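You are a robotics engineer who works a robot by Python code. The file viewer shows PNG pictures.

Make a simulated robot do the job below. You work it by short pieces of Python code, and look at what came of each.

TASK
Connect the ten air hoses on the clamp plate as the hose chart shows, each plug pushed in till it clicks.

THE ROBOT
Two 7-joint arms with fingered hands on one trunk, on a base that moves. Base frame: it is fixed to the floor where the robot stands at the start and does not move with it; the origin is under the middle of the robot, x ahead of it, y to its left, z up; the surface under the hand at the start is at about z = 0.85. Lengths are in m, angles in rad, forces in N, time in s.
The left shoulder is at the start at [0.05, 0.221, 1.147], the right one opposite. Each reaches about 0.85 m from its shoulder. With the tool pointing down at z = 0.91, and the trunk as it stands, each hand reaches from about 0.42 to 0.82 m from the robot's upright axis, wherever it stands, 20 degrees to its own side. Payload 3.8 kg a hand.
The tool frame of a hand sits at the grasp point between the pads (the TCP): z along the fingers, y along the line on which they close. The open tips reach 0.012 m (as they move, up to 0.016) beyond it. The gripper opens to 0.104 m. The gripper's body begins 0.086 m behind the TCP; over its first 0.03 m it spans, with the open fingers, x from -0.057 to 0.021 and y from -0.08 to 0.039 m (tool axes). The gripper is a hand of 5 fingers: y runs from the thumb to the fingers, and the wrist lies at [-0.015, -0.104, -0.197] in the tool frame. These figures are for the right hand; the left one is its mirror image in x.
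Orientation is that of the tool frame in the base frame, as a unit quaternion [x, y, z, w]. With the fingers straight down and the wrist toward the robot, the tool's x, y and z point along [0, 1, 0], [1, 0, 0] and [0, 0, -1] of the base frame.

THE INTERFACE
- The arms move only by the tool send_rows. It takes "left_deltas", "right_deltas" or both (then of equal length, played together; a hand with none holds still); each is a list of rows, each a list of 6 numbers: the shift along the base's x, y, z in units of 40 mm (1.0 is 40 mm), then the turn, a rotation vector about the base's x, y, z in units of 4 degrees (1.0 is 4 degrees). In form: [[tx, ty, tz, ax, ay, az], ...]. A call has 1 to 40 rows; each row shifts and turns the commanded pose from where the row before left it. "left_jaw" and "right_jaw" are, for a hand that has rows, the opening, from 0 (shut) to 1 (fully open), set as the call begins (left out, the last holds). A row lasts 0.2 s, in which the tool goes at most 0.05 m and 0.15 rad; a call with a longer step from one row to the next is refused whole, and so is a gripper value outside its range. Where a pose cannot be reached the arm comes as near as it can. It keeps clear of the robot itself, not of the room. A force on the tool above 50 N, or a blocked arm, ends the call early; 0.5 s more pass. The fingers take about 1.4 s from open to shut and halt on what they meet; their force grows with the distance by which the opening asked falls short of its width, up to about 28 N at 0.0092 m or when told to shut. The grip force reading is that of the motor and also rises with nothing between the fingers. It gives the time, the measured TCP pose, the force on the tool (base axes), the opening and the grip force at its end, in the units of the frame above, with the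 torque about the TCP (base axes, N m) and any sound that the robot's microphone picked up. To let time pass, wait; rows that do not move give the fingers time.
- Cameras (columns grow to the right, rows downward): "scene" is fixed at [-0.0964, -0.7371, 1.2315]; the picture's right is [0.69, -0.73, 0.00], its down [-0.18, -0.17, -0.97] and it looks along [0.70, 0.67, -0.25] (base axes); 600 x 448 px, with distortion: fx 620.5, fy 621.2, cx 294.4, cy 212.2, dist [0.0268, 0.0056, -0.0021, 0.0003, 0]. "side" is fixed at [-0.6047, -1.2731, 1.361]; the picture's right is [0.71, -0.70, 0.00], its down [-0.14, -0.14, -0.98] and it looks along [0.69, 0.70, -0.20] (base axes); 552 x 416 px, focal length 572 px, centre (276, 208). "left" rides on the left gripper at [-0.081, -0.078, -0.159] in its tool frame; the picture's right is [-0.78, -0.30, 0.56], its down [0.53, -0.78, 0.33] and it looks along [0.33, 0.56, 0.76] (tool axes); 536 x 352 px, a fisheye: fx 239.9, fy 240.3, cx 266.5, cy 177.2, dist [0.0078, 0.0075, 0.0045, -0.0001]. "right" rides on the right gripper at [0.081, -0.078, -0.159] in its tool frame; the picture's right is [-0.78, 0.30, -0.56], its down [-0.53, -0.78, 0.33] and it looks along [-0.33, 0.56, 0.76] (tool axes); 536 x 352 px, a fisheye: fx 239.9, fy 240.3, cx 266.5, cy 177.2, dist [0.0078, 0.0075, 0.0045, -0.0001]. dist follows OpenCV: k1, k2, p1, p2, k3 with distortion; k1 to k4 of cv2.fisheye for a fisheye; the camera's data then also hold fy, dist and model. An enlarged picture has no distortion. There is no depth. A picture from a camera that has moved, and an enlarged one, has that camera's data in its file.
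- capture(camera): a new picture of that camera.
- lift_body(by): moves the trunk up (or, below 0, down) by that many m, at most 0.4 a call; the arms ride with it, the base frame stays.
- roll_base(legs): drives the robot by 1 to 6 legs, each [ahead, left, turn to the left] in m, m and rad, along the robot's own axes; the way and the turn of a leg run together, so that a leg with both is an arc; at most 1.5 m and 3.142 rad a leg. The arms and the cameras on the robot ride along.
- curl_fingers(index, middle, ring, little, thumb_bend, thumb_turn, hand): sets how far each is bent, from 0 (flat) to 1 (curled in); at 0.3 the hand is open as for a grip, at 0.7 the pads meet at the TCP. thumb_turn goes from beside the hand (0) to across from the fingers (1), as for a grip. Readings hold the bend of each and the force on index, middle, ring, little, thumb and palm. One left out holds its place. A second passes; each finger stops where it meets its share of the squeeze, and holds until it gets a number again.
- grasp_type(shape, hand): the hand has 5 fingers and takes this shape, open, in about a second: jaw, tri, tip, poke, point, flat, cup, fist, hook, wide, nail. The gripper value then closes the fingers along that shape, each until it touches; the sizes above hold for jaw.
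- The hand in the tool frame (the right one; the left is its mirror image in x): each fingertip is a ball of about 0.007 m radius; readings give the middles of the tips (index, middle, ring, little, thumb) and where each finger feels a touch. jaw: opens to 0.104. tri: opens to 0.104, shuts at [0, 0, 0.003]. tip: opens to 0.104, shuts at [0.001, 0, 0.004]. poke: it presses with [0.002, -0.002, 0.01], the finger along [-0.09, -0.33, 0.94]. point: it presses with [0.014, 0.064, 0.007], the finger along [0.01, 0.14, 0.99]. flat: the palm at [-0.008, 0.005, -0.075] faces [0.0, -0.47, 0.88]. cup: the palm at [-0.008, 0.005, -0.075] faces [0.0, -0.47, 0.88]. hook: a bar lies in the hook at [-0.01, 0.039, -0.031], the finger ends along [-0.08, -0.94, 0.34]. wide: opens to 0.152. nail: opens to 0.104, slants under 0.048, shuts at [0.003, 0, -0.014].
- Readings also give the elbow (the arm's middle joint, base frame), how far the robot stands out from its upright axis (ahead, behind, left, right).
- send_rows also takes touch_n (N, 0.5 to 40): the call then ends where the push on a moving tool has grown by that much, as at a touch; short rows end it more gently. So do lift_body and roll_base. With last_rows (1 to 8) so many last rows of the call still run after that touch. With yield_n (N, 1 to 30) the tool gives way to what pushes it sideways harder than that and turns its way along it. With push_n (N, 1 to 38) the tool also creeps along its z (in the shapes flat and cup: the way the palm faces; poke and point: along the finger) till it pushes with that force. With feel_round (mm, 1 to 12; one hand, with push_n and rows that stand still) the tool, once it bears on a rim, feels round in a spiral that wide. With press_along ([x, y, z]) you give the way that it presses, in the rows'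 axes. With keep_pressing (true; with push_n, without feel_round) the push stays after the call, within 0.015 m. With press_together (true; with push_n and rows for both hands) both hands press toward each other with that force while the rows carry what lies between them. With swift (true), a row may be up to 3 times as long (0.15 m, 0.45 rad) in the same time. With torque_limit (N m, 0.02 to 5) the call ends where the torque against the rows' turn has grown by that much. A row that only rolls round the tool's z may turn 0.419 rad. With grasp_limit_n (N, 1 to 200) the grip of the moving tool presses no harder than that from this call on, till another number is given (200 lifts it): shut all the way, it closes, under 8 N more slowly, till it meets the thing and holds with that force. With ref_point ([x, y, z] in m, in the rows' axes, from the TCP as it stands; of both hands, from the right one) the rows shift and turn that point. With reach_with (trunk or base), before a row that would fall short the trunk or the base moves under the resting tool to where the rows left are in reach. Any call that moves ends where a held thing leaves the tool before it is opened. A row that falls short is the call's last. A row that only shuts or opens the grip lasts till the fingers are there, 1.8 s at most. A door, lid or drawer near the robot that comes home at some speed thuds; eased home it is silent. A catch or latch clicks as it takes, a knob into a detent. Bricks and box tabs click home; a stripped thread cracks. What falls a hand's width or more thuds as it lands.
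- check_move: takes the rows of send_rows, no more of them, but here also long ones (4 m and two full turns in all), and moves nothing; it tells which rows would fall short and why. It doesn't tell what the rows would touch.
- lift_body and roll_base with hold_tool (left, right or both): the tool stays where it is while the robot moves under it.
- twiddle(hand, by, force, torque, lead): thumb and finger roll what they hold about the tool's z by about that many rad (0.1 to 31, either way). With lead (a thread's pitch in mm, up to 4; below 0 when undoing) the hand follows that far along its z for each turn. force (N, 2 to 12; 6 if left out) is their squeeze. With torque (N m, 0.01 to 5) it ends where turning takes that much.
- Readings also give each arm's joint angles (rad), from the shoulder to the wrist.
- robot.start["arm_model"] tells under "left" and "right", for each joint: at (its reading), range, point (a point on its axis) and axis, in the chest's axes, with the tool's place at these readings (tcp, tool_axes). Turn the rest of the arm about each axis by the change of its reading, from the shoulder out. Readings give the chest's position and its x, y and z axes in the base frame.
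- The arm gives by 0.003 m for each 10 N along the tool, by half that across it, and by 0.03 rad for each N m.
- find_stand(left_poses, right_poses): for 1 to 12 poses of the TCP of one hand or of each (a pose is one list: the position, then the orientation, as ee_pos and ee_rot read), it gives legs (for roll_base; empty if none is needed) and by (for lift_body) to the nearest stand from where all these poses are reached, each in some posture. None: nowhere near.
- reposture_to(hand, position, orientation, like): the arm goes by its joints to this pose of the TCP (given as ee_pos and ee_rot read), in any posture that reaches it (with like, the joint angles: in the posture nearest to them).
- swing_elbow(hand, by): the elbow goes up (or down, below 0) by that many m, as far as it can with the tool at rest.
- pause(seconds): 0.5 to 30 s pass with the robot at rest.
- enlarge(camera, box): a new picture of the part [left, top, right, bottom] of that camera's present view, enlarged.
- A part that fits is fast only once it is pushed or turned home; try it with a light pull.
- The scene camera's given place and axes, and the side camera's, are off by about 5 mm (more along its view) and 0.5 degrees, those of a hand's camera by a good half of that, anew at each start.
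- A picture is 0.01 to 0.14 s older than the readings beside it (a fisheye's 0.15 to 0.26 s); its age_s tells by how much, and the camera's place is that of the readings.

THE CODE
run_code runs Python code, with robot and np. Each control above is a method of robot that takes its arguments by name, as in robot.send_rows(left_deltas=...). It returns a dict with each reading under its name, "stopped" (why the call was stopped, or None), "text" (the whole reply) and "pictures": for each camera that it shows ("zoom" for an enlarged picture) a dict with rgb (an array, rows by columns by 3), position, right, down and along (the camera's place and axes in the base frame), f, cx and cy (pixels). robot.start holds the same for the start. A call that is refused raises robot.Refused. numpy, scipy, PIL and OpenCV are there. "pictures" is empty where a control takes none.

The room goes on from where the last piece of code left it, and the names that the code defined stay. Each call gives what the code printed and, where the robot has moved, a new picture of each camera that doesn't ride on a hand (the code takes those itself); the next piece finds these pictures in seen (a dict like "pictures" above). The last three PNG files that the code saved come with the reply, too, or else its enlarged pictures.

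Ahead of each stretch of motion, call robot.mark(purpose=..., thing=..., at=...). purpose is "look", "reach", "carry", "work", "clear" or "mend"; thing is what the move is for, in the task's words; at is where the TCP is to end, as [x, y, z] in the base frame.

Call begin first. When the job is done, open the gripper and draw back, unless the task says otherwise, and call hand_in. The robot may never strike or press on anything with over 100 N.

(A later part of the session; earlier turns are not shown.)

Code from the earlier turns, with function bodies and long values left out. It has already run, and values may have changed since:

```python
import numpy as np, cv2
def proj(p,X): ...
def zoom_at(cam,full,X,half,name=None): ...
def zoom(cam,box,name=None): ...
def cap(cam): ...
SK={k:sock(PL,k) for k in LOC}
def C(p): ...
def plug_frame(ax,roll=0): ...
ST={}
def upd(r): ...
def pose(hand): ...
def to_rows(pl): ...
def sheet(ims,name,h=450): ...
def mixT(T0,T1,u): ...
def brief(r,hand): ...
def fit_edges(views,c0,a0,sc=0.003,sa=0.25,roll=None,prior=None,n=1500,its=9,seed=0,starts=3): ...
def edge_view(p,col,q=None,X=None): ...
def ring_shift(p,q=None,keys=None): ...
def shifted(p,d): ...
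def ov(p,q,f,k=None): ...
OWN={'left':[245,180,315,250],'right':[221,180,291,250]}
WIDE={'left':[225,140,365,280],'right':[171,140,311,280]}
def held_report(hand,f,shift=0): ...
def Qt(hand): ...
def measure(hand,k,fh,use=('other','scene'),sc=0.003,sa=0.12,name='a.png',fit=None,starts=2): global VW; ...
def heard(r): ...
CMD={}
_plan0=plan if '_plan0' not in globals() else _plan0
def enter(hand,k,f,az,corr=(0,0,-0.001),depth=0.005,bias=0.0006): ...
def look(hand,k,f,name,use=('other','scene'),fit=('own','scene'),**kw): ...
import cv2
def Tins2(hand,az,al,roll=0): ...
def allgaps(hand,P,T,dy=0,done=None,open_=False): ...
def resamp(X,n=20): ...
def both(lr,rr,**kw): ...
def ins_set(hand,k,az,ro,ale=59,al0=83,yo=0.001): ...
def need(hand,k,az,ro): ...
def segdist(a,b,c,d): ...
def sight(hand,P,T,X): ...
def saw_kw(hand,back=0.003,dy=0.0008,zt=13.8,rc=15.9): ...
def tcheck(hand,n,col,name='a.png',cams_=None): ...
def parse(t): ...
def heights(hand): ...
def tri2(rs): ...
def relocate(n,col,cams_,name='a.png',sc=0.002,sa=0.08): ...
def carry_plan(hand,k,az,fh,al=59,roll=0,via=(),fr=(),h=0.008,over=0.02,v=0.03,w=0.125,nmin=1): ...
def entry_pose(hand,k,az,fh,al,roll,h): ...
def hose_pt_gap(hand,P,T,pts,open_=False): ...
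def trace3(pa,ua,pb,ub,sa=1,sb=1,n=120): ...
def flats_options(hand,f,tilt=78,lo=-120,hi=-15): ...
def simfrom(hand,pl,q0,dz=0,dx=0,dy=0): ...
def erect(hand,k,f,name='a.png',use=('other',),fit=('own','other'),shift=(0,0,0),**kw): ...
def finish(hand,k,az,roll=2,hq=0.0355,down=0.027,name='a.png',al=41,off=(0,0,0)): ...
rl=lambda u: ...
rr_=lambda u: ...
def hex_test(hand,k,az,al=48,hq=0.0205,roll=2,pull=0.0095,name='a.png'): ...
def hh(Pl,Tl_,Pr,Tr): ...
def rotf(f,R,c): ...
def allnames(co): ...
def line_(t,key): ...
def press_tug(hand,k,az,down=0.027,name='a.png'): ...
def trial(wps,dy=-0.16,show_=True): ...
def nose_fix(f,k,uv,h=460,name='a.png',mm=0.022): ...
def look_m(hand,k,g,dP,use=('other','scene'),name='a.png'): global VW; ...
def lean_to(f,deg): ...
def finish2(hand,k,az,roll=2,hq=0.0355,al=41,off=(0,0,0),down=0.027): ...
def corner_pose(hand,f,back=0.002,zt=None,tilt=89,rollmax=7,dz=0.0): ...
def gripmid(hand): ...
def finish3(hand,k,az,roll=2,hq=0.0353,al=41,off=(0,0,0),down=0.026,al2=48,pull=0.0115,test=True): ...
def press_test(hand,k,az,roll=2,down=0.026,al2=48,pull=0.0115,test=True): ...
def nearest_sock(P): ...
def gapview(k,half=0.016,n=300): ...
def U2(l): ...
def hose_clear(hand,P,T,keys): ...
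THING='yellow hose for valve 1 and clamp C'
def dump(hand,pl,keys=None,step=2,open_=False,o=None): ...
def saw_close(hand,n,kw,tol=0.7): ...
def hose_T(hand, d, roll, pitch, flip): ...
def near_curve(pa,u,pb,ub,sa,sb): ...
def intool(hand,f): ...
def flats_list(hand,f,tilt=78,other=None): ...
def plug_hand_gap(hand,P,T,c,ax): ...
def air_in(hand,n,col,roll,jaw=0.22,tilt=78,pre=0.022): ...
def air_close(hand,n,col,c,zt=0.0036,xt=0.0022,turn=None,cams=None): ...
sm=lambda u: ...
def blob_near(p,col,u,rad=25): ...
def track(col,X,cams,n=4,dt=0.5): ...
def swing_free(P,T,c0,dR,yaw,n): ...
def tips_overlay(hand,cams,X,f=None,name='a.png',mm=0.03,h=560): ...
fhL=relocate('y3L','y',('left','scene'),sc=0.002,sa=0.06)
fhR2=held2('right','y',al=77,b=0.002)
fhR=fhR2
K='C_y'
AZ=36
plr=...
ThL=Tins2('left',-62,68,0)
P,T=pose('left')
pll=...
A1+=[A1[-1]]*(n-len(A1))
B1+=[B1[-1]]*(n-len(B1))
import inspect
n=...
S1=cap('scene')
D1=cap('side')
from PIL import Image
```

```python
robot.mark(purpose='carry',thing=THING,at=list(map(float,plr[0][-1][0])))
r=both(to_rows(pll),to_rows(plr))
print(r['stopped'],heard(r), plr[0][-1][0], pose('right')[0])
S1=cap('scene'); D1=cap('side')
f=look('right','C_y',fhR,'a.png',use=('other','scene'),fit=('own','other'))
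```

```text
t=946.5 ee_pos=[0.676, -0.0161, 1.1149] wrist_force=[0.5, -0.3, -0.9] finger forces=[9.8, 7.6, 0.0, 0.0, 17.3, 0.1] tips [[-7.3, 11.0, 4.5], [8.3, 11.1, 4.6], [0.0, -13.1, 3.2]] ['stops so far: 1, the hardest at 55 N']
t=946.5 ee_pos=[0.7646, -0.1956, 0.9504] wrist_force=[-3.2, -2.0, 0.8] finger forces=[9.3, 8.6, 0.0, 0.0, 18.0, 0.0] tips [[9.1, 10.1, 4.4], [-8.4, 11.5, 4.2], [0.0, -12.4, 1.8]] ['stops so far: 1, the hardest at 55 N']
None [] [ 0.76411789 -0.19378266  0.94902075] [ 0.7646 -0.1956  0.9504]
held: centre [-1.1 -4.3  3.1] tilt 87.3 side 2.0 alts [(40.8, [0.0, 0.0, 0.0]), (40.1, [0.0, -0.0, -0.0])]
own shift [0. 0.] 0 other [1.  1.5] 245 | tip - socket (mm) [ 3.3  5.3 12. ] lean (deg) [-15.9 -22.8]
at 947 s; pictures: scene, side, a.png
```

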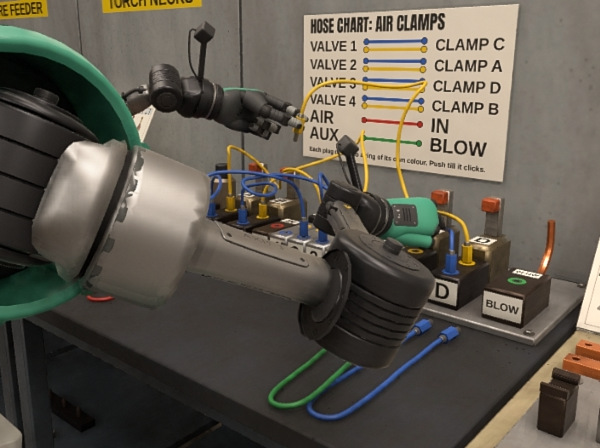

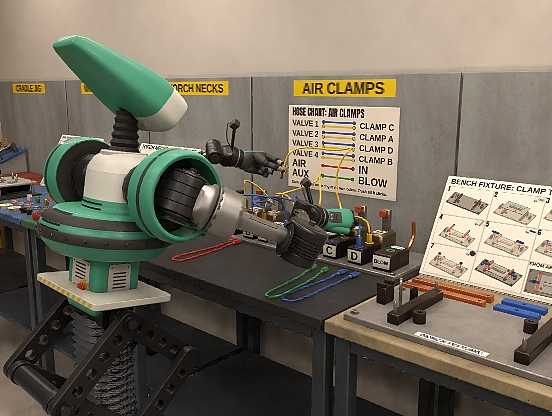

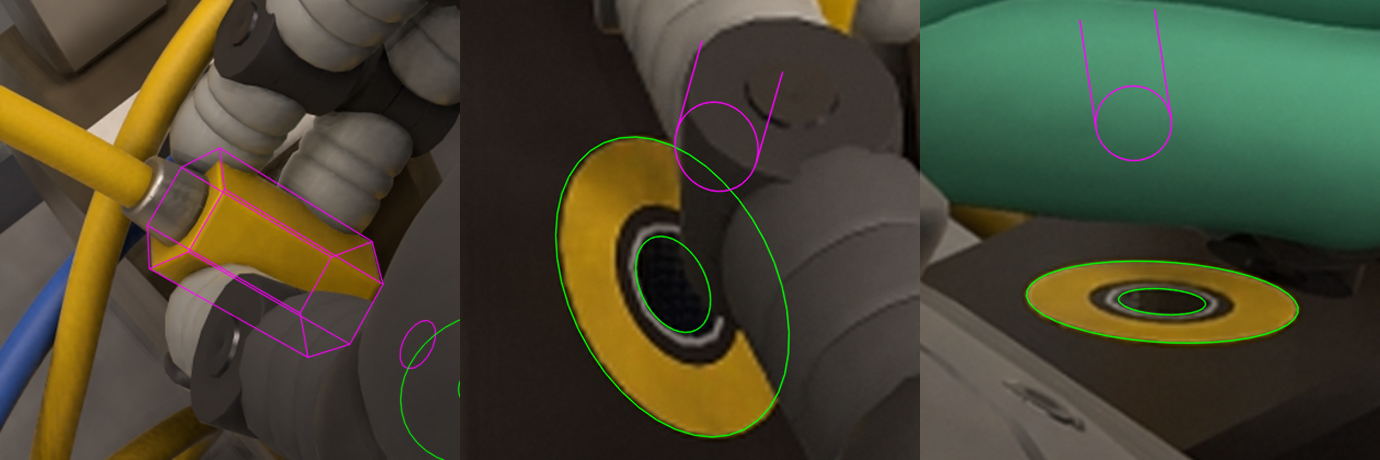

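```python
fo=cap('left'); fr_=cap('right')
pz=zoom_at('left',C(fo),SK['C_y']+[0,0,0.02],50)
ps=zoom_at('side',C(D1),SK['C_y']+[0,0,0.02],34)
sheet([pz,ps],'a.png',600)
sheet([fo,fr_],'b.png',440)
print(ST['right_wrist_force'],ST['right_ft_torque'],r.get('right_touch'))
print(OWN,WIDE)
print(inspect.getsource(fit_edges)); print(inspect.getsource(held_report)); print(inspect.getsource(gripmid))
```

```text
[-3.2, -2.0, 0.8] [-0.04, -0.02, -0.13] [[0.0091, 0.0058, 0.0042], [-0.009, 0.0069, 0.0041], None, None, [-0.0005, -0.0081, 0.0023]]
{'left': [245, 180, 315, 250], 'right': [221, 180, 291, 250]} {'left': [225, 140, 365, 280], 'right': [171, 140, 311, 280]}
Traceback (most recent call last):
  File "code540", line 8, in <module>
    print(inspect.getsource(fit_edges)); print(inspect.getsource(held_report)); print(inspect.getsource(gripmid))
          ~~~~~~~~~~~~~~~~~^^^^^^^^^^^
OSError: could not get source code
at 947 s; pictures: a.png, b.png
```

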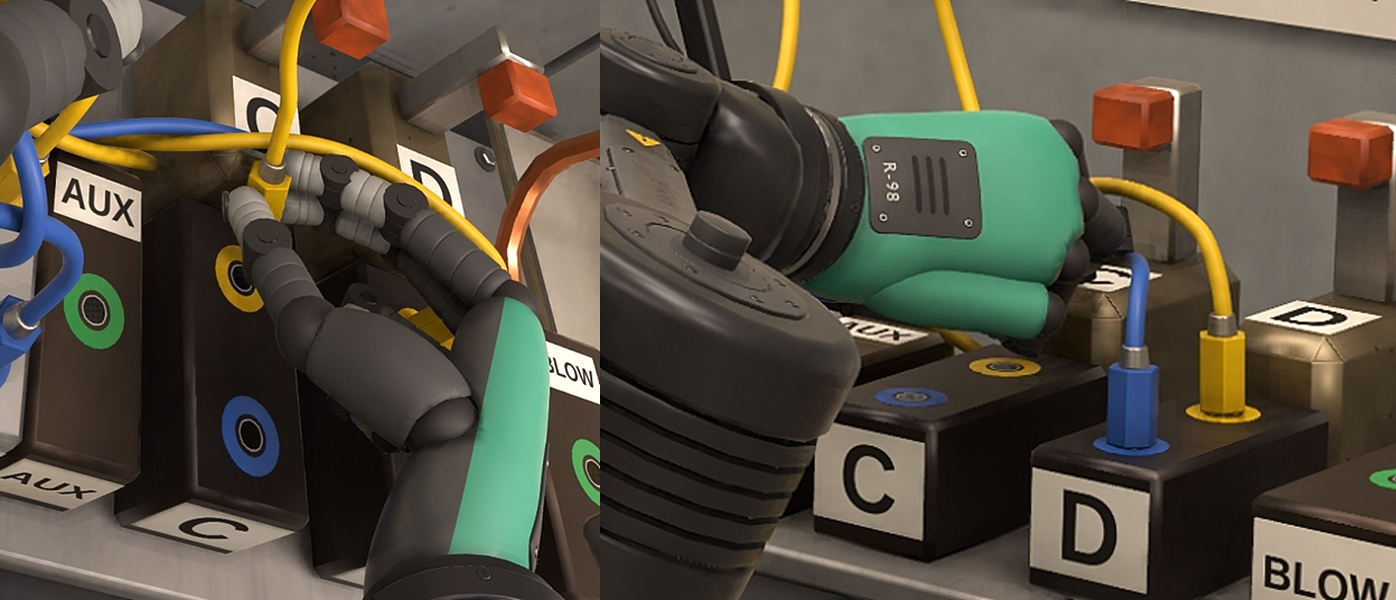

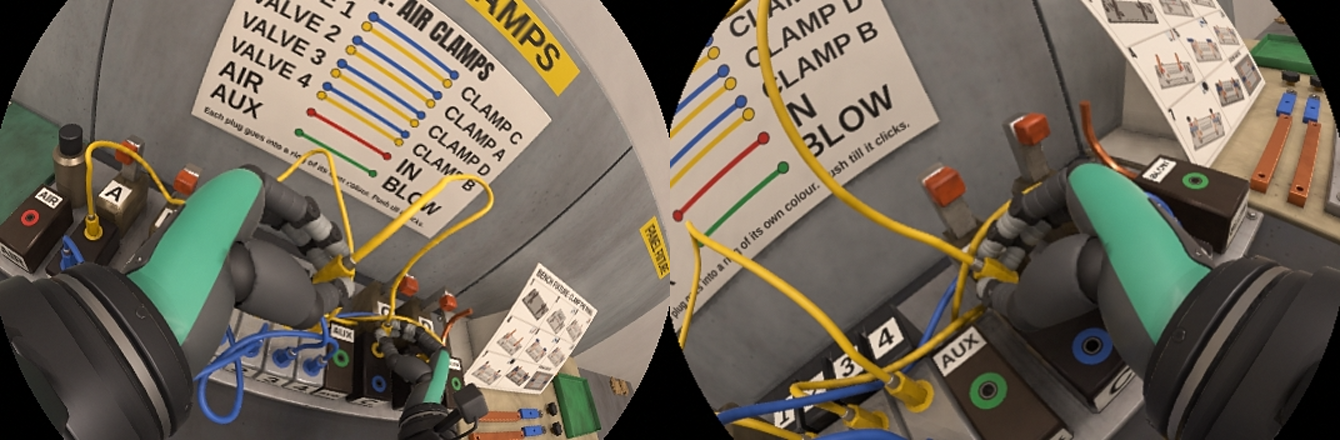

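```python
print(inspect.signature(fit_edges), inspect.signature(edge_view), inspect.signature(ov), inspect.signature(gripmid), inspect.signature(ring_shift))
P,T=pose('right')
g=dict(fhR); g['ct']=np.array([-0.0015,-0.0009,0.0036])
f2=measure('right','C_y',g,use=('other',),fit=('own','other'),name=None,sc=0.0015,sa=0.1)
sheet(f['ims'][:2]+f2['ims'][:2],'a.png',350)
print(f['ct'],f2['ct'],f['at'],f2['at'])
```

```text
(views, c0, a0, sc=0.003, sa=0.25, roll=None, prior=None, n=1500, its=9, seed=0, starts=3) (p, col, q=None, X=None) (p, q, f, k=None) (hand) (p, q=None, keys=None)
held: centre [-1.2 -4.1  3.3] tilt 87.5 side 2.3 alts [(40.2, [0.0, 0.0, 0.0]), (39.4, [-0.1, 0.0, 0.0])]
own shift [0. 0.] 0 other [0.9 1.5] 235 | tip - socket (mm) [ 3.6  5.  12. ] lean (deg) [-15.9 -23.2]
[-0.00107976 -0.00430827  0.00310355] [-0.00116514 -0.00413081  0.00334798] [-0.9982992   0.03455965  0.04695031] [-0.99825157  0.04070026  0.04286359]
at 947 s; pictures: a.png
```

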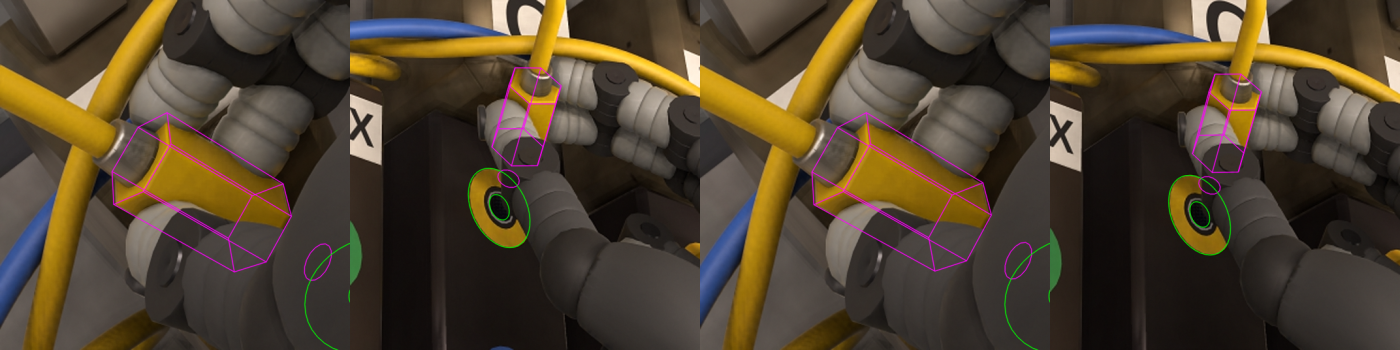

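```python
fr_=cap('right')
pw2=zoom('right',[215,215,365,350])
print(ring_shift(pw2), ring_shift(pw2,keys=['AUX_g']), ring_shift(pw2,keys=['C_b']))
po=zoom('right',OWN['right']); P,T=pose('right')
c0=P+T@np.array([-0.0015,-0.0009,0.0036]); a0=T@fhR['at']
V=[edge_view(po,'y',C(po),c0)]
_,u,v=plug_frame(a0); uw=T@fhR['ut']; ro=np.arctan2(uw@v,uw@u)
fa=fit_edges(V,c0,a0,sc=0.001,sa=0.1,its=12,starts=2,roll=ro,n=1100); intool('right',fa)
fb=fit_edges(V,c0,a0,sc=0.003,sa=0.1,its=12,starts=2,roll=ro,n=1100); intool('right',fb)
print(gripmid('right'))
sheet([ov(po,C(po),fa),ov(po,C(po),fb),pw2],'a.png',460)
```

```text
(array([0.00039666, 0.00187542, 0.        ]), 630) (array([0.00044215, 0.00184887, 0.        ]), 292) (array([0.00022177, 0.00184314, 0.        ]), 248)
in tool [-2.4 -3.3  5.4] tilt 89.5 side 1.3 hexroll 23.6
in tool [-2.7 -2.9  6.1] tilt 89.5 side 1.4 hexroll 23.6
[ 0.7664284  -0.1935467   0.94848747]
at 947 s; pictures: a.png
```

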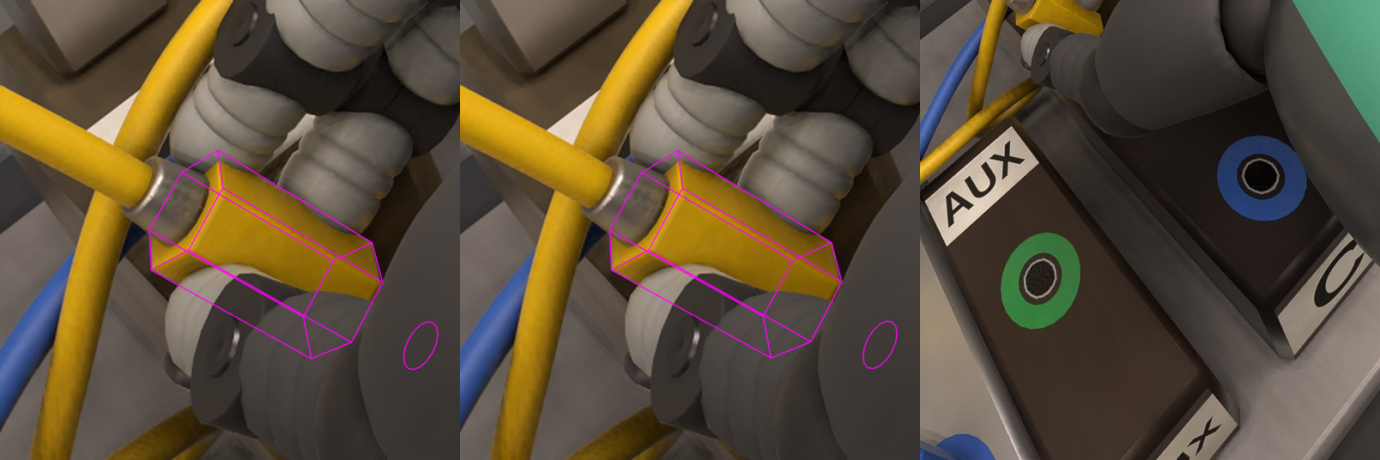

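```python
def fromtool(hand,fh,ct=None,at=None):
    P,T=pose(hand); g=dict(fh); ct=fh['ct'] if ct is None else np.array(ct); at=fh['at'] if at is None else np.array(at)/np.linalg.norm(at)
    g['c']=P+T@ct; g['ax']=T@at; g['tip']=g['c']+0.028*g['ax']; g['u']=T@fh['ut']; return g
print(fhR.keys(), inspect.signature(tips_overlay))
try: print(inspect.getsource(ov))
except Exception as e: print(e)
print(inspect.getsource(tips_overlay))
print({k:(np.round(v,4) if isinstance(v,(np.ndarray,float)) else type(v)) for k,v in fhR.items() if k not in('ims','pw')})
```

```text
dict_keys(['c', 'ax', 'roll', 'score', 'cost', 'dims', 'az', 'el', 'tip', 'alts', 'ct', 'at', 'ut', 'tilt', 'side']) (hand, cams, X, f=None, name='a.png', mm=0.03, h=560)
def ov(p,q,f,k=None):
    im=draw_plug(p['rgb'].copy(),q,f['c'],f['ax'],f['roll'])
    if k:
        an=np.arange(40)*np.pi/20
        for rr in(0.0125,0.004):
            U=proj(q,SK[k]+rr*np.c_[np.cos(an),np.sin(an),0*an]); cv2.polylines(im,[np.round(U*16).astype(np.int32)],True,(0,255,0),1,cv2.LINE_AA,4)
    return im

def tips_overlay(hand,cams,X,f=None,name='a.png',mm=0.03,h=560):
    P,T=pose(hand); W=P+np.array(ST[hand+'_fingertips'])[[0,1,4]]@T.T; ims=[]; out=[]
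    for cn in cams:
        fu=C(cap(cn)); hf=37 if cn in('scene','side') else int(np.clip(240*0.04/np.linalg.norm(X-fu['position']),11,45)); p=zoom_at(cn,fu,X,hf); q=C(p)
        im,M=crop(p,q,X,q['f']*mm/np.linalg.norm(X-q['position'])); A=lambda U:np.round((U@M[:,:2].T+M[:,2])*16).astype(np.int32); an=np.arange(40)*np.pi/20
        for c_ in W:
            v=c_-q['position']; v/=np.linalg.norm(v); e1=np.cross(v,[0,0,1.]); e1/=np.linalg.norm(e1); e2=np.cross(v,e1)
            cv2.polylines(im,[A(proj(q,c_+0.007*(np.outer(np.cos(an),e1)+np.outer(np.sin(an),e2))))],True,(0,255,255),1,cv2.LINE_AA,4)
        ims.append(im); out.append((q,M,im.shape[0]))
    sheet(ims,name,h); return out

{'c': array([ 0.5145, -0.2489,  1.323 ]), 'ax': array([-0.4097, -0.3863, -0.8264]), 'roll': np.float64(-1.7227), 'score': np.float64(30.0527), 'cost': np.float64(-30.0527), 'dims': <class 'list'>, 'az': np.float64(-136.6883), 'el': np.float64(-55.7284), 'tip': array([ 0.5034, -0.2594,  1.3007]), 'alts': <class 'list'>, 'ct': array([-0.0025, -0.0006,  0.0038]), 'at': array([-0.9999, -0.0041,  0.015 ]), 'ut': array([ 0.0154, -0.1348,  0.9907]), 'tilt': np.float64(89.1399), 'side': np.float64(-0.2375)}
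at 947 s; pictures: none, as the robot has not moved
```

```python
def fromtool(hand,fh,ct=None,at=None):
    P,T=pose(hand); g=dict(fh); ct=fh['ct'] if ct is None else np.array(ct); at=fh['at'] if at is None else np.array(at)/np.linalg.norm(at)
    g['c']=P+T@ct; g['ax']=T@at; g['tip']=g['c']+0.028*g['ax']; _,u,v=plug_frame(g['ax']); uw=T@fh['ut']; g['roll']=np.arctan2(uw@v,uw@u); g['ct']=ct; g['at']=at; return g
def balls(im,q,hand):
    P,T=pose(hand); W=P+np.array(ST[hand+'_fingertips'])[[0,1,4]]@T.T; an=np.arange(40)*np.pi/20
    for c_ in W:
        v=c_-q['position']; v/=np.linalg.norm(v); e1=np.cross(v,[0,0,1.]); e1/=np.linalg.norm(e1); e2=np.cross(v,e1)
        cv2.polylines(im,[np.round(16*proj(q,c_+0.007*(np.outer(np.cos(an),e1)+np.outer(np.sin(an),e2)))).astype(np.int32)],True,(0,255,255),1,cv2.LINE_AA,4)
    return im
g0=fromtool('right',fhR)
pl_=zoom_at('left',C(cap('left')),g0['c'],16); d2,n=ring_shift(zoom_at('left',C(cap('left')),SK['C_y'],60)); print(d2,n)
ql=shifted(pl_,d2-np.array([0.0004,0.0018,0]))
sheet([balls(ov(po,C(po),g0),C(po),'right'),balls(ov(pl_,ql,g0),ql,'right')],'a.png',680)
```

```text
[0.00110088 0.00170139 0.        ] 333
at 947 s; pictures: a.png
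```

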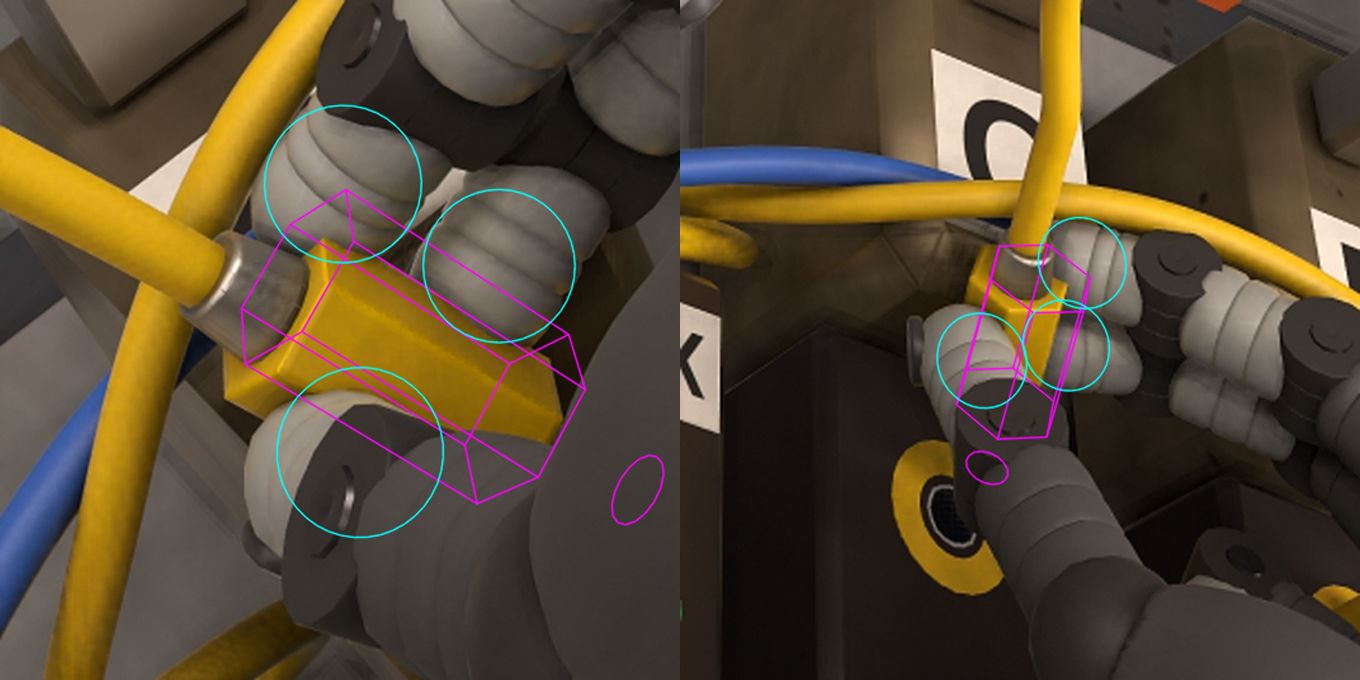

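```python
r=upd(robot.pause(seconds=0.5)); brief(r,'right'); brief(r,'left')
f=look('right','C_y',f,'b.png',use=('other',),fit=('own','other'))
print(r['text'][:1500])
```

```text
t=947.2 ee_pos=[0.7646, -0.1956, 0.9504] wrist_force=[-4.2, -2.3, 0.8] finger forces=[9.2, 8.6, 0.0, 0.0, 18.0, 0.1] tips [[9.1, 10.1, 4.4], [-8.4, 11.5, 4.2], [0.0, -12.4, 1.8]] ['stops so far: 1, the hardest at 55 N']
t=947.2 ee_pos=[0.676, -0.016, 1.1148] wrist_force=[-0.6, -0.1, -0.2] finger forces=[9.7, 7.6, 0.0, 0.0, 17.3, 0.0] tips [[-7.3, 11.0, 4.5], [8.3, 11.1, 4.6], [0.0, -13.1, 3.2]] ['stops so far: 1, the hardest at 55 N']
held: centre [-1.6 -3.8  4.1] tilt 86.0 side 3.8 alts [(47.1, [0.0, 0.0, 0.0]), (47.0, [0.0, 0.0, 0.0])]
own shift [0. 0.] 0 other [1.4 0.7] 249 | tip - socket (mm) [ 5.1  4.7 11.1] lean (deg) [-13.9 -23.7]
t: 947.2
left_ee_pos: [0.676, -0.016, 1.1148]
left_ee_rot: [0.426, 0.71, -0.287, 0.482]
left_wrist_force: [-0.6, -0.1, -0.2]
left_mean force: [0.08, 0.12, -0.22]
left_ft_torque: [0.03, 0.0, 0.01]
left_finger_gap: 0.0083
left_grip_force: 19.1
left_shape: tri
left_bend: [0.66, 0.67, 1.0, 1.0, 0.65, 1.0]
left_finger forces: [9.7, 7.6, 0.0, 0.0, 17.3, 0.0]
left_fingertips: [[-0.0073, 0.011, 0.0045], [0.0083, 0.0111, 0.0046], [0.025, -0.0048, -0.0652], [0.0374, -0.0059, -0.0704], [0.0, -0.0131, 0.0032]]
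left_touch: [[-0.0076, 0.0073, 0.0032], [0.0083, 0.006, 0.0037], -, -, [0.0001, -0.0079, 0.0032]]
left_joint angles: [1.182, 0.773, -0.827, 1.831, 0.677, -0.843, 1.899]
left_elbow: [0.2739, 0.3115, 1.0498]
right_ee_pos: [0.7646, -0.1956, 0.9504]
right_ee_rot: [0.811, 0.298, 0.494, -0.093]
right_wrist_force: [-4.2, -2.3, 0.8]
right_mean force: [-3.03, -2.24, 0.93]
right_ft_torque: [0.01, -0.03, -0.13]
right_finger_gap: 0.0087
right_grip_force: 19.2
right_shape: tri
right_bend: [0.67, 0.67, 1.0, 1.0, 0.65, 1.0]
right_finger forces: [9.2, 8.6, 0.0, 0.0, 18.0, 0.1]
right_fingertips: [[0.0091, 0.0101, 0.0044], [-0.0084, 0.0115, 0.0042], [-0.0247, -0.0037, -0.0643], [-0.0365, -0.0048, -0.0703], [0.0, -0.0124, 0.0018]]
right_touch: [[0.0083, 0.0058, 0.0038], [-0.0092, 0.0064, 0.0035], -, -, [0.0001, -0.0082, 0.0036]]
right_joint angles: [1.206, 0.485, -1.204, 1.412, -0.066, -1.019, 2.45]
right_elbow: [0.3136, -0.4333, 1.0227]
trunk travel left (down, up): [-0.224, 0.233]
robot x, y, headi
at 947 s; pictures: scene, side, b.png
```

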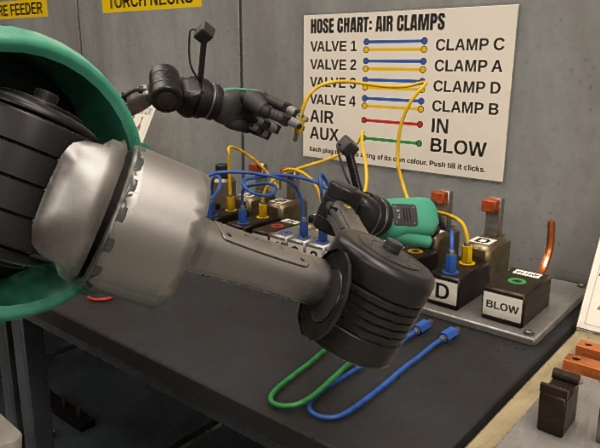

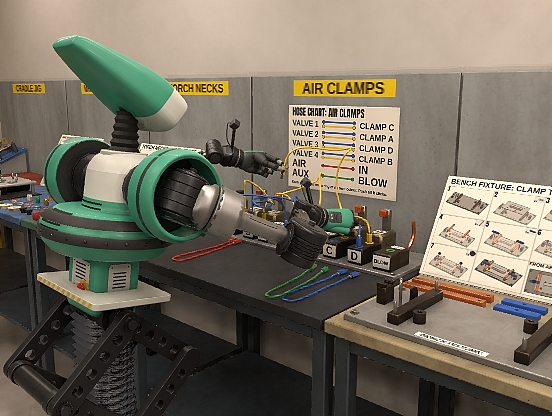

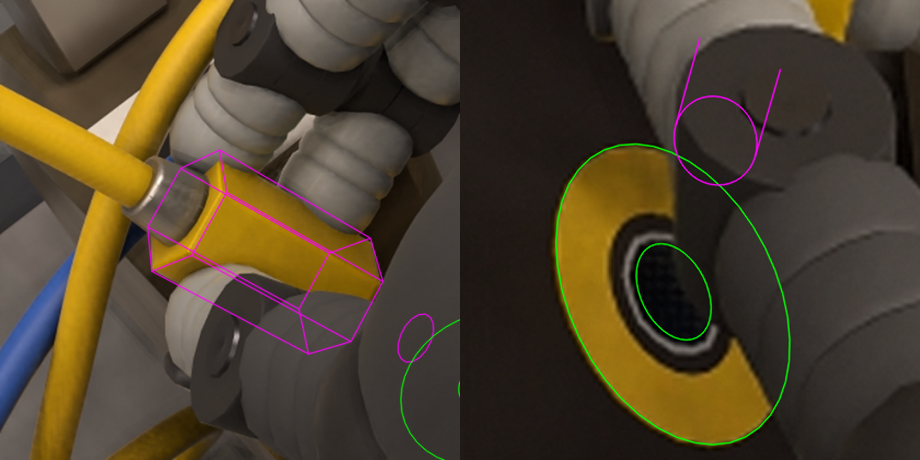

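```python
W0=dict(WIDE); WIDE['right']=[215,215,365,350]
f=measure('right','C_y',f,use=('other',),fit=('own','other'),name=None,sc=0.003,sa=0.1,starts=3)
P,T=pose('right'); print(np.round(T,2)); print('ring shift in tool',np.round(1000*T.T@f['d'],1))
pz=zoom_at('left',C(cap('left')),f['c'],16)
d2=VW['other'][1]['position']-C(VW['other'][0])['position']; print(d2)
qz=dict(C(pz)); qz['position']=qz['position']+d2
sheet([f['ims'][0],ov(pz,qz,f,'C_y')],'a.png',680)
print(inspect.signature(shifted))
```

```text
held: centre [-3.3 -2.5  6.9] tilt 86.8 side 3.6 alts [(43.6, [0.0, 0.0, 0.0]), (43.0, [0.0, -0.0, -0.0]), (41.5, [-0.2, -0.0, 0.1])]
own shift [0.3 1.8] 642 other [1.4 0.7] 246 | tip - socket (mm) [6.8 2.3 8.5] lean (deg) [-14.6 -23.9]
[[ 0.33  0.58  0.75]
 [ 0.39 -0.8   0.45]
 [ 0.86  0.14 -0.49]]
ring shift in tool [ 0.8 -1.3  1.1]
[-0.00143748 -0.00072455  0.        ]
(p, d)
at 947 s; pictures: a.png
```

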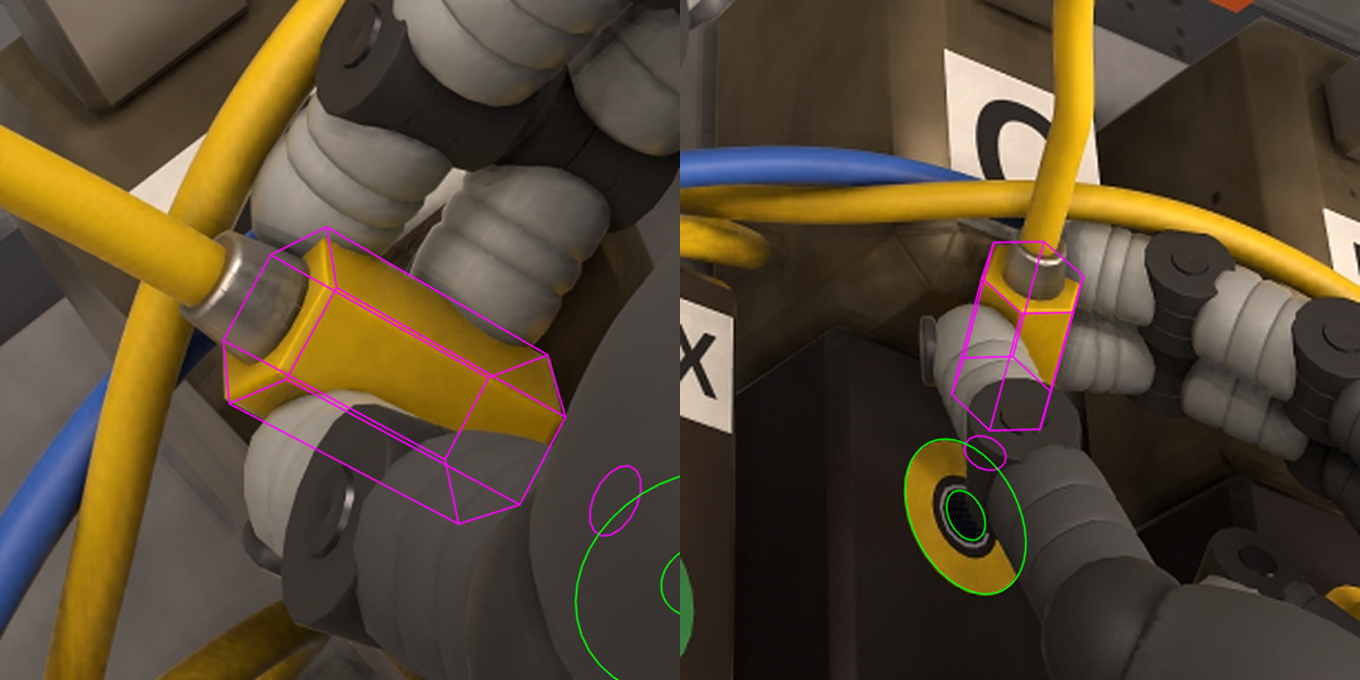

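```python
fl=C(cap('left'))
for kk in ['AUX_g','C_b','C_y']:
    pz_=zoom_at('left',fl,SK[kk],20); print(kk,ring_shift(pz_,keys=[kk]))
pz=zoom_at('left',fl,f['c'],24); po=zoom('right',OWN['right'])
res=[]
for d2 in ([0.0010,0.0016,0],[0.0014,0.0007,0]):
    qz=shifted(pz,np.array(d2)); qo=shifted(po,np.array([0.0004,0.00185,0]))
    V=[edge_view(po,'y',qo,f['c']),edge_view(pz,'y',qz,f['c'])]
    fa=fit_edges(V,f['c'],f['ax'],sc=0.003,sa=0.08,its=14,starts=3,roll=f['roll'],n=1300)
    t=fa['tip']-SK['C_y']; print(np.round(1000*t,1),np.round(np.degrees(fa['ax'][:2]),1),'hit',np.round(1000*(t+fa['ax']*t[2]/-fa['ax'][2]),1),fa['score']); intool('right',fa); res.append((fa,qz,qo))
fa,qz,qo=res[0]
sheet([ov(po,qo,fa),ov(pz,qz,fa,'C_y')],'a.png',680)
```

```text
AUX_g (array([0.00122288, 0.0007603 , 0.        ]), 305)
C_b (array([0.00112913, 0.00126761, 0.        ]), 330)
C_y (array([0.0009441 , 0.00135285, 0.        ]), 190)
[ 4.8  2.8 10. ] [-16.5 -23.5] hit [ 1.5 -2.   0. ] 46.825163094417604
in tool [-3.3 -1.8  4.6] tilt 88.3 side 2.2 hexroll 24.9
[7.  2.2 8.7] [-14.3 -24.1] hit [ 4.5 -2.   0. ] 43.45837665533294
in tool [-4.  -1.2  5.9] tilt 86.7 side 4.0 hexroll 25.1
at 947 s; pictures: a.png
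```

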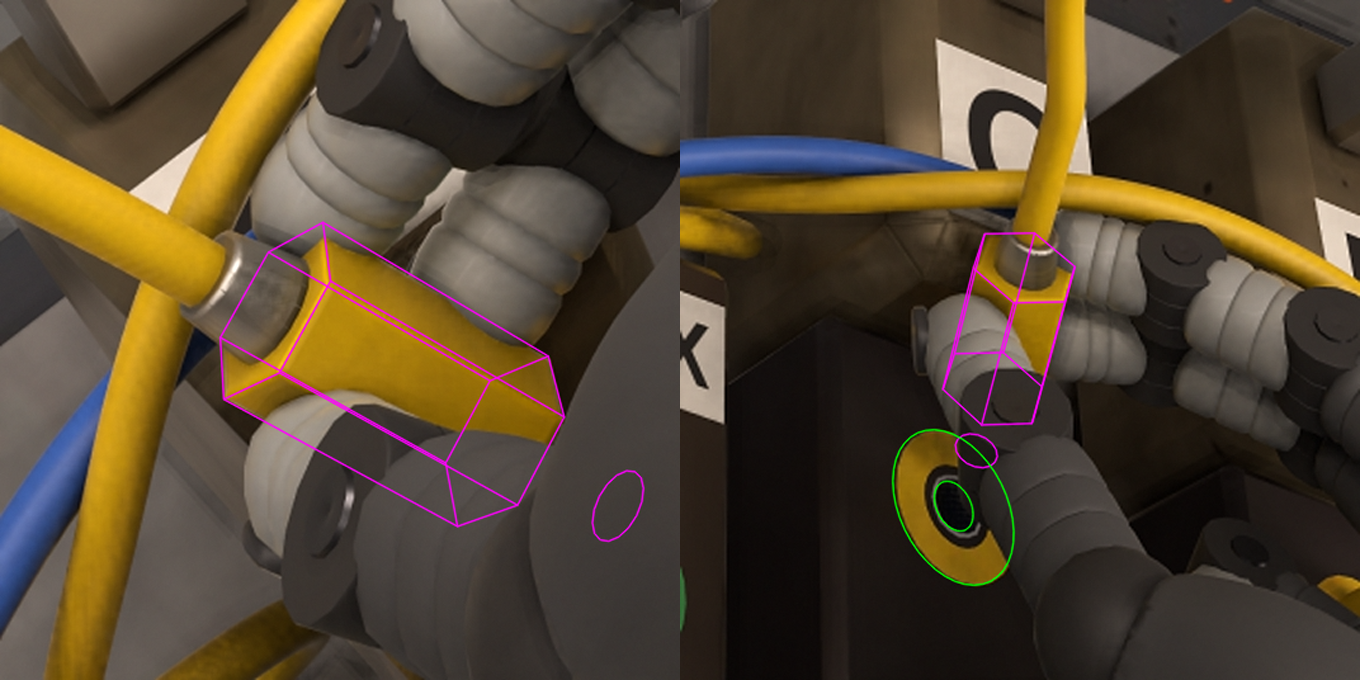

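```python
CMD['right']=plr[0][-1]
f=dict(res[0][0]); f['tip']=0.7*res[0][0]['tip']+0.3*res[1][0]['tip']; a=0.7*res[0][0]['ax']+0.3*res[1][0]['ax']; f['ax']=a/np.linalg.norm(a); f['c']=f['tip']-0.028*f['ax']
P,T=pose('right'); f['ct']=T.T@(f['c']-P); f['at']=T.T@f['ax']; f['ut']=fhR['ut']
P_0=P.copy()
r=enter('right','C_y',f,36,corr=0.0013*f['ax'],depth=0.004)
print(heard(r),ST['right_ft_torque'],r.get('right_touch'),np.round(1000*(pose('right')[0]-P_0),1))
S1=cap('scene');D1=cap('side')
f1=measure('right','C_y',f,use=('other',),fit=('own','other'),name=None,sc=0.003,sa=0.1,starts=3)
sheet(f1['ims']+[zoom_at('side',C(D1),SK['C_y']+[0,0,0.01],34)],'a.png',460)
```

```text
t=948.4 ee_pos=[0.7584, -0.1969, 0.9384] wrist_force=[-0.6, 1.1, 3.2] finger forces=[8.9, 10.4, 0.0, 0.0, 18.6, 0.0] tips [[9.1, 10.1, 4.4], [-7.9, 11.5, 3.6], [-1.4, -13.4, 2.7]] ['stops so far: 1, the hardest at 55 N']
[] [-0.12, 0.02, 0.01] [[0.0094, 0.0063, 0.0044], [-0.009, 0.0068, 0.0034], None, None, [-0.0007, -0.0073, 0.003]] [ -6.2  -1.3 -12. ]
held: centre [-3.2 -1.2  5.3] tilt 87.0 side 6.5 alts [(44.7, [0.0, 0.0, 0.0]), (44.2, [0.0, 0.0, -0.0]), (43.9, [0.0, 0.0, -0.0])]
own shift [0.3 0.6] 644 other [1.3 0.6] 256 | tip - socket (mm) [ 1.1 -0.7 -2. ] lean (deg) [-12.7 -26.4]
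at 952 s; pictures: scene, side, a.png
```

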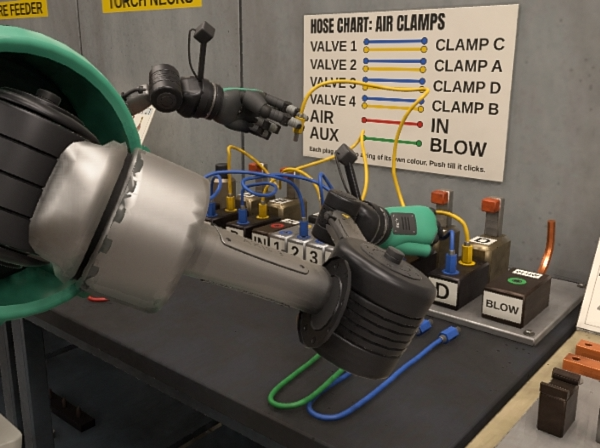

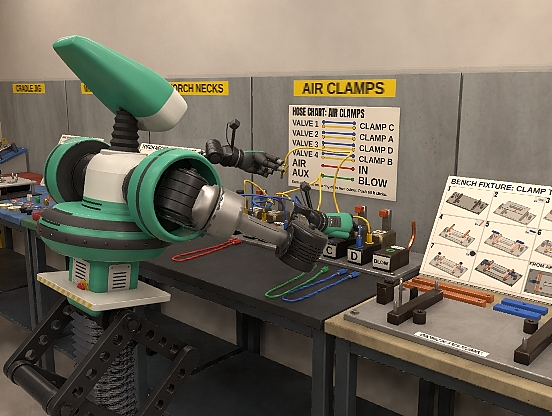

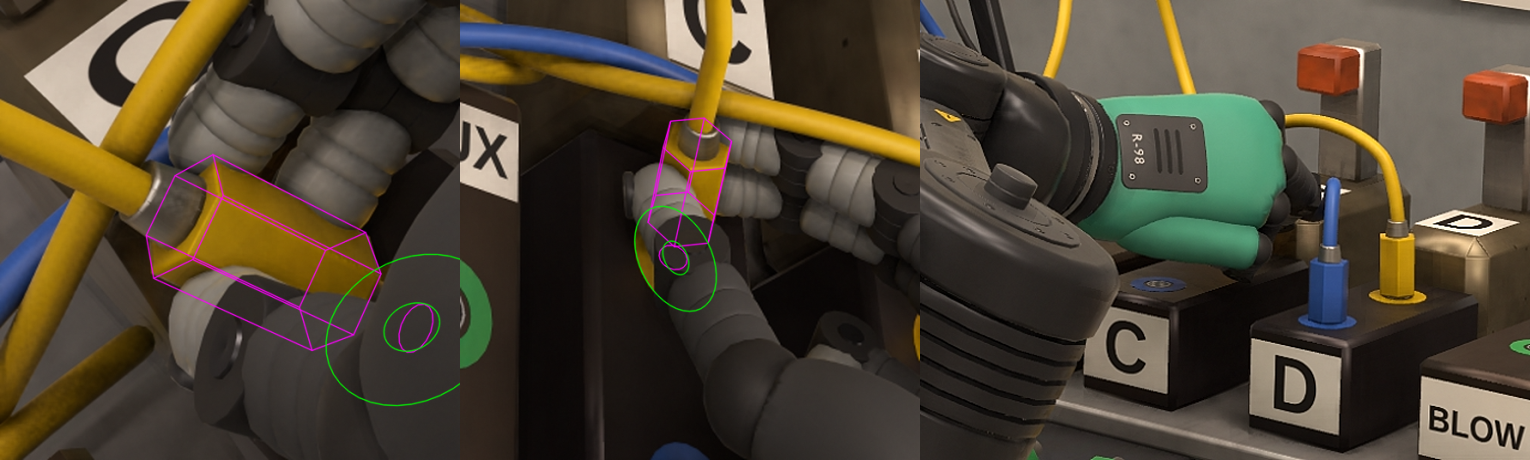

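```python
P_0=pose('right')[0].copy()
f2=erect('right','C_y',f1,'a.png')
print(np.round(1000*(pose('right')[0]-P_0),1))
```

```text
t=953.7 ee_pos=[0.7495, -0.2106, 0.9322] wrist_force=[-2.9, 0.1, 7.4] finger forces=[11.9, 6.8, 0.1, 0.0, 20.9, 0.0] tips [[10.4, 10.2, 4.8], [-11.5, 7.0, 4.3], [4.1, -9.8, 1.2]] ['stops so far: 1, the hardest at 55 N']
[0.1, -0.05, 0.0] [[0.0099, 0.0081, 0.0043], [-0.0082, 0.0058, 0.0114], None, None, [0.0029, -0.0082, 0.0029]] []
held: centre [ 5.7 -1.7  5.7] tilt 53.0 side -7.6 alts [(39.8, [0.0, 0.0, 0.0]), (39.4, [0.0, -0.0, 0.0])]
own shift [0.6 1.1] 422 other [0.5 1.7] 271 | tip - socket (mm) [ 1.4 -1.7 -6.1] lean (deg) [ 0.9 -7.4]
[ -8.9 -13.7  -6.2]
at 954 s; pictures: scene, side, a.png
```

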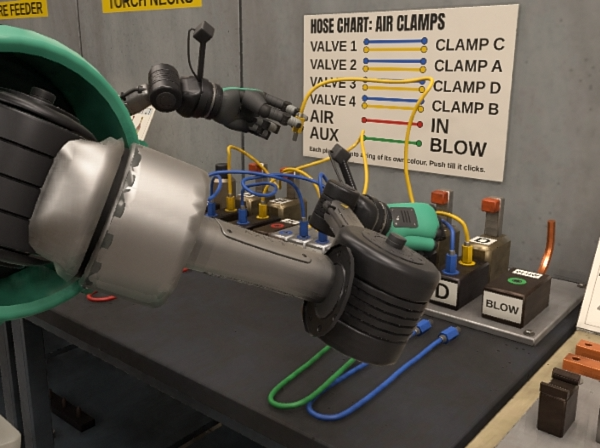

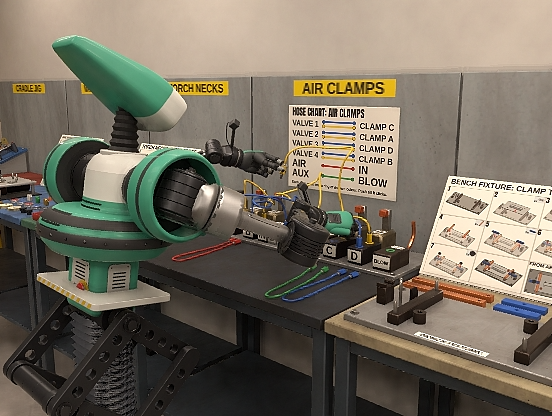

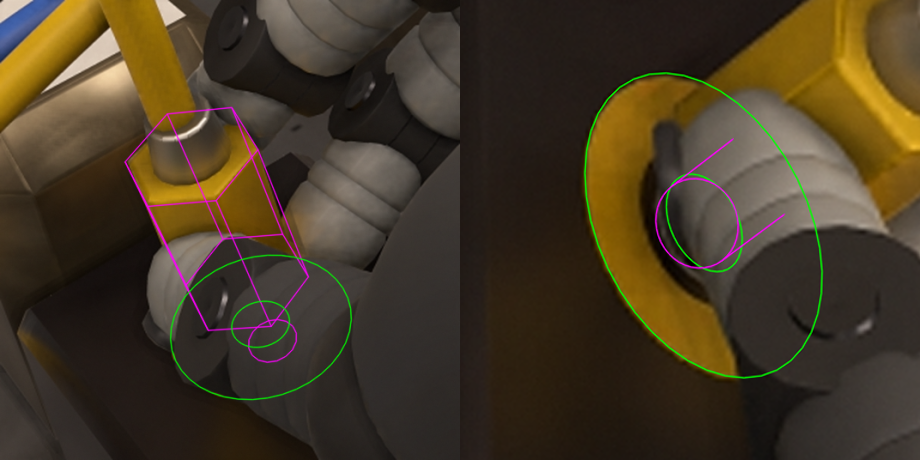

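```python
for az_ in (30,36,42,48):
  for al_,hq_ in ((41,0.0353),(41,0.026),(48,0.0205)):
    for ro_ in (2,6):
        T2=Tins2('right',az_,al_,ro_); P2=SK['C_y']+[0,0,hq_]-T2@Qt('right'); print(az_,al_,hq_,ro_,allgaps('right',P2,T2,0.002),allgaps('right',P2,T2,0.006),hose_clear('right',P2,T2,['3Db','3Dy']))
print(pose('right')[1].round(2))
```

```text
30 41 0.0353 2 [16 28 30 21] [15 28 30 21] [-8, -7]
30 41 0.0353 6 [17 27 32 23] [16 27 32 23] [-7, -6]
30 41 0.026 2 [10 19 24 19] [ 9 19 24 19] [-11, -11]
30 41 0.026 6 [11 18 27 21] [10 18 27 21] [-9, -10]
30 48 0.0205 2 [ 7 12 17 19] [ 7 12 17 19] [-8, -2]
30 48 0.0205 6 [ 8 12 19 20] [ 8 12 19 20] [-7, -3]
36 41 0.0353 2 [16 28 25 14] [14 28 25 14] [-4, -4]
36 41 0.0353 6 [17 27 27 16] [16 27 27 16] [-4, -4]
36 41 0.026 2 [10 19 18 12] [ 8 19 18 12] [-9, -8]
36 41 0.026 6 [10 18 20 14] [ 9 18 20 14] [-10, -10]
36 48 0.0205 2 [ 7 13 10 10] [ 6 13 10 10] [-8, -6]
36 48 0.0205 6 [ 8 12 11 12] [ 7 12 11 12] [-7, -5]
42 41 0.0353 2 [15 28 21  9] [14 28 21  9] [-4, -7]
42 41 0.0353 6 [16 27 23 11] [15 27 23 11] [-3, -8]
42 41 0.026 2 [ 9 19 14  6] [ 7 19 14  6] [-6, -7]
42 41 0.026 6 [10 18 16  8] [ 8 18 16  8] [-6, -6]
42 48 0.0205 2 [ 7 13  4  4] [ 5 13  4  4] [-10, -9]
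42 48 0.0205 6 [ 8 12  5  5] [ 6 12  5  5] [-12, -9]
48 41 0.0353 2 [15 28 20  8] [13 28 20  8] [-10, -11]
48 41 0.0353 6 [16 27 22  9] [14 27 22  9] [-8, -8]
48 41 0.026 2 [ 8 19 13  5] [ 6 19 13  5] [-13, -7]
48 41 0.026 6 [ 9 18 14  5] [ 7 18 14  5] [-10, -6]
48 48 0.0205 2 [ 6 13  2 -3] [ 4 13  2 -3] [-10, -11]
48 48 0.0205 6 [ 7 12  3 -1] [ 5 12  3 -1] [-12, -10]
[[ 0.41  0.59  0.7 ]
 [ 0.54 -0.77  0.34]
 [ 0.73  0.24 -0.63]]
at 954 s; pictures: none, as the robot has not moved
```

```python
robot.mark(purpose='work',thing=THING,at=list(map(float,SK['C_y']+[0,0,0.03])))
print(finish3('right','C_y',34,roll=2,pull=0.0095))
```

```text
t=956.2 ee_pos=[0.7529, -0.2083, 0.9501] wrist_force=[-1.6, -0.6, -1.2] finger forces=[0.0, 0.1, 0.1, 0.0, 0.0, 0.1] tips [[8.1, 16.6, 3.7], [-9.1, 17.2, 3.7], [0.0, -18.9, 2.7]] ['stops so far: 1, the hardest at 55 N']
t=957.5 ee_pos=[0.753, -0.2084, 0.9504] wrist_force=[-1.8, -0.1, 0.1] finger forces=[0.5, 0.1, 0.0, 0.0, 0.9, 0.0] tips [[9.1, 2.4, 3.7], [-8.5, 11.8, 3.7], [1.2, -16.8, 4.5]] ['stops so far: 1, the hardest at 55 N']
[[0.0037, -0.0001, 0.0001], None, None, None, [-0.0026, -0.0111, 0.0043]] [-3.6, None, -0.2]
no grip
at 958 s; pictures: scene, side, a.png
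```

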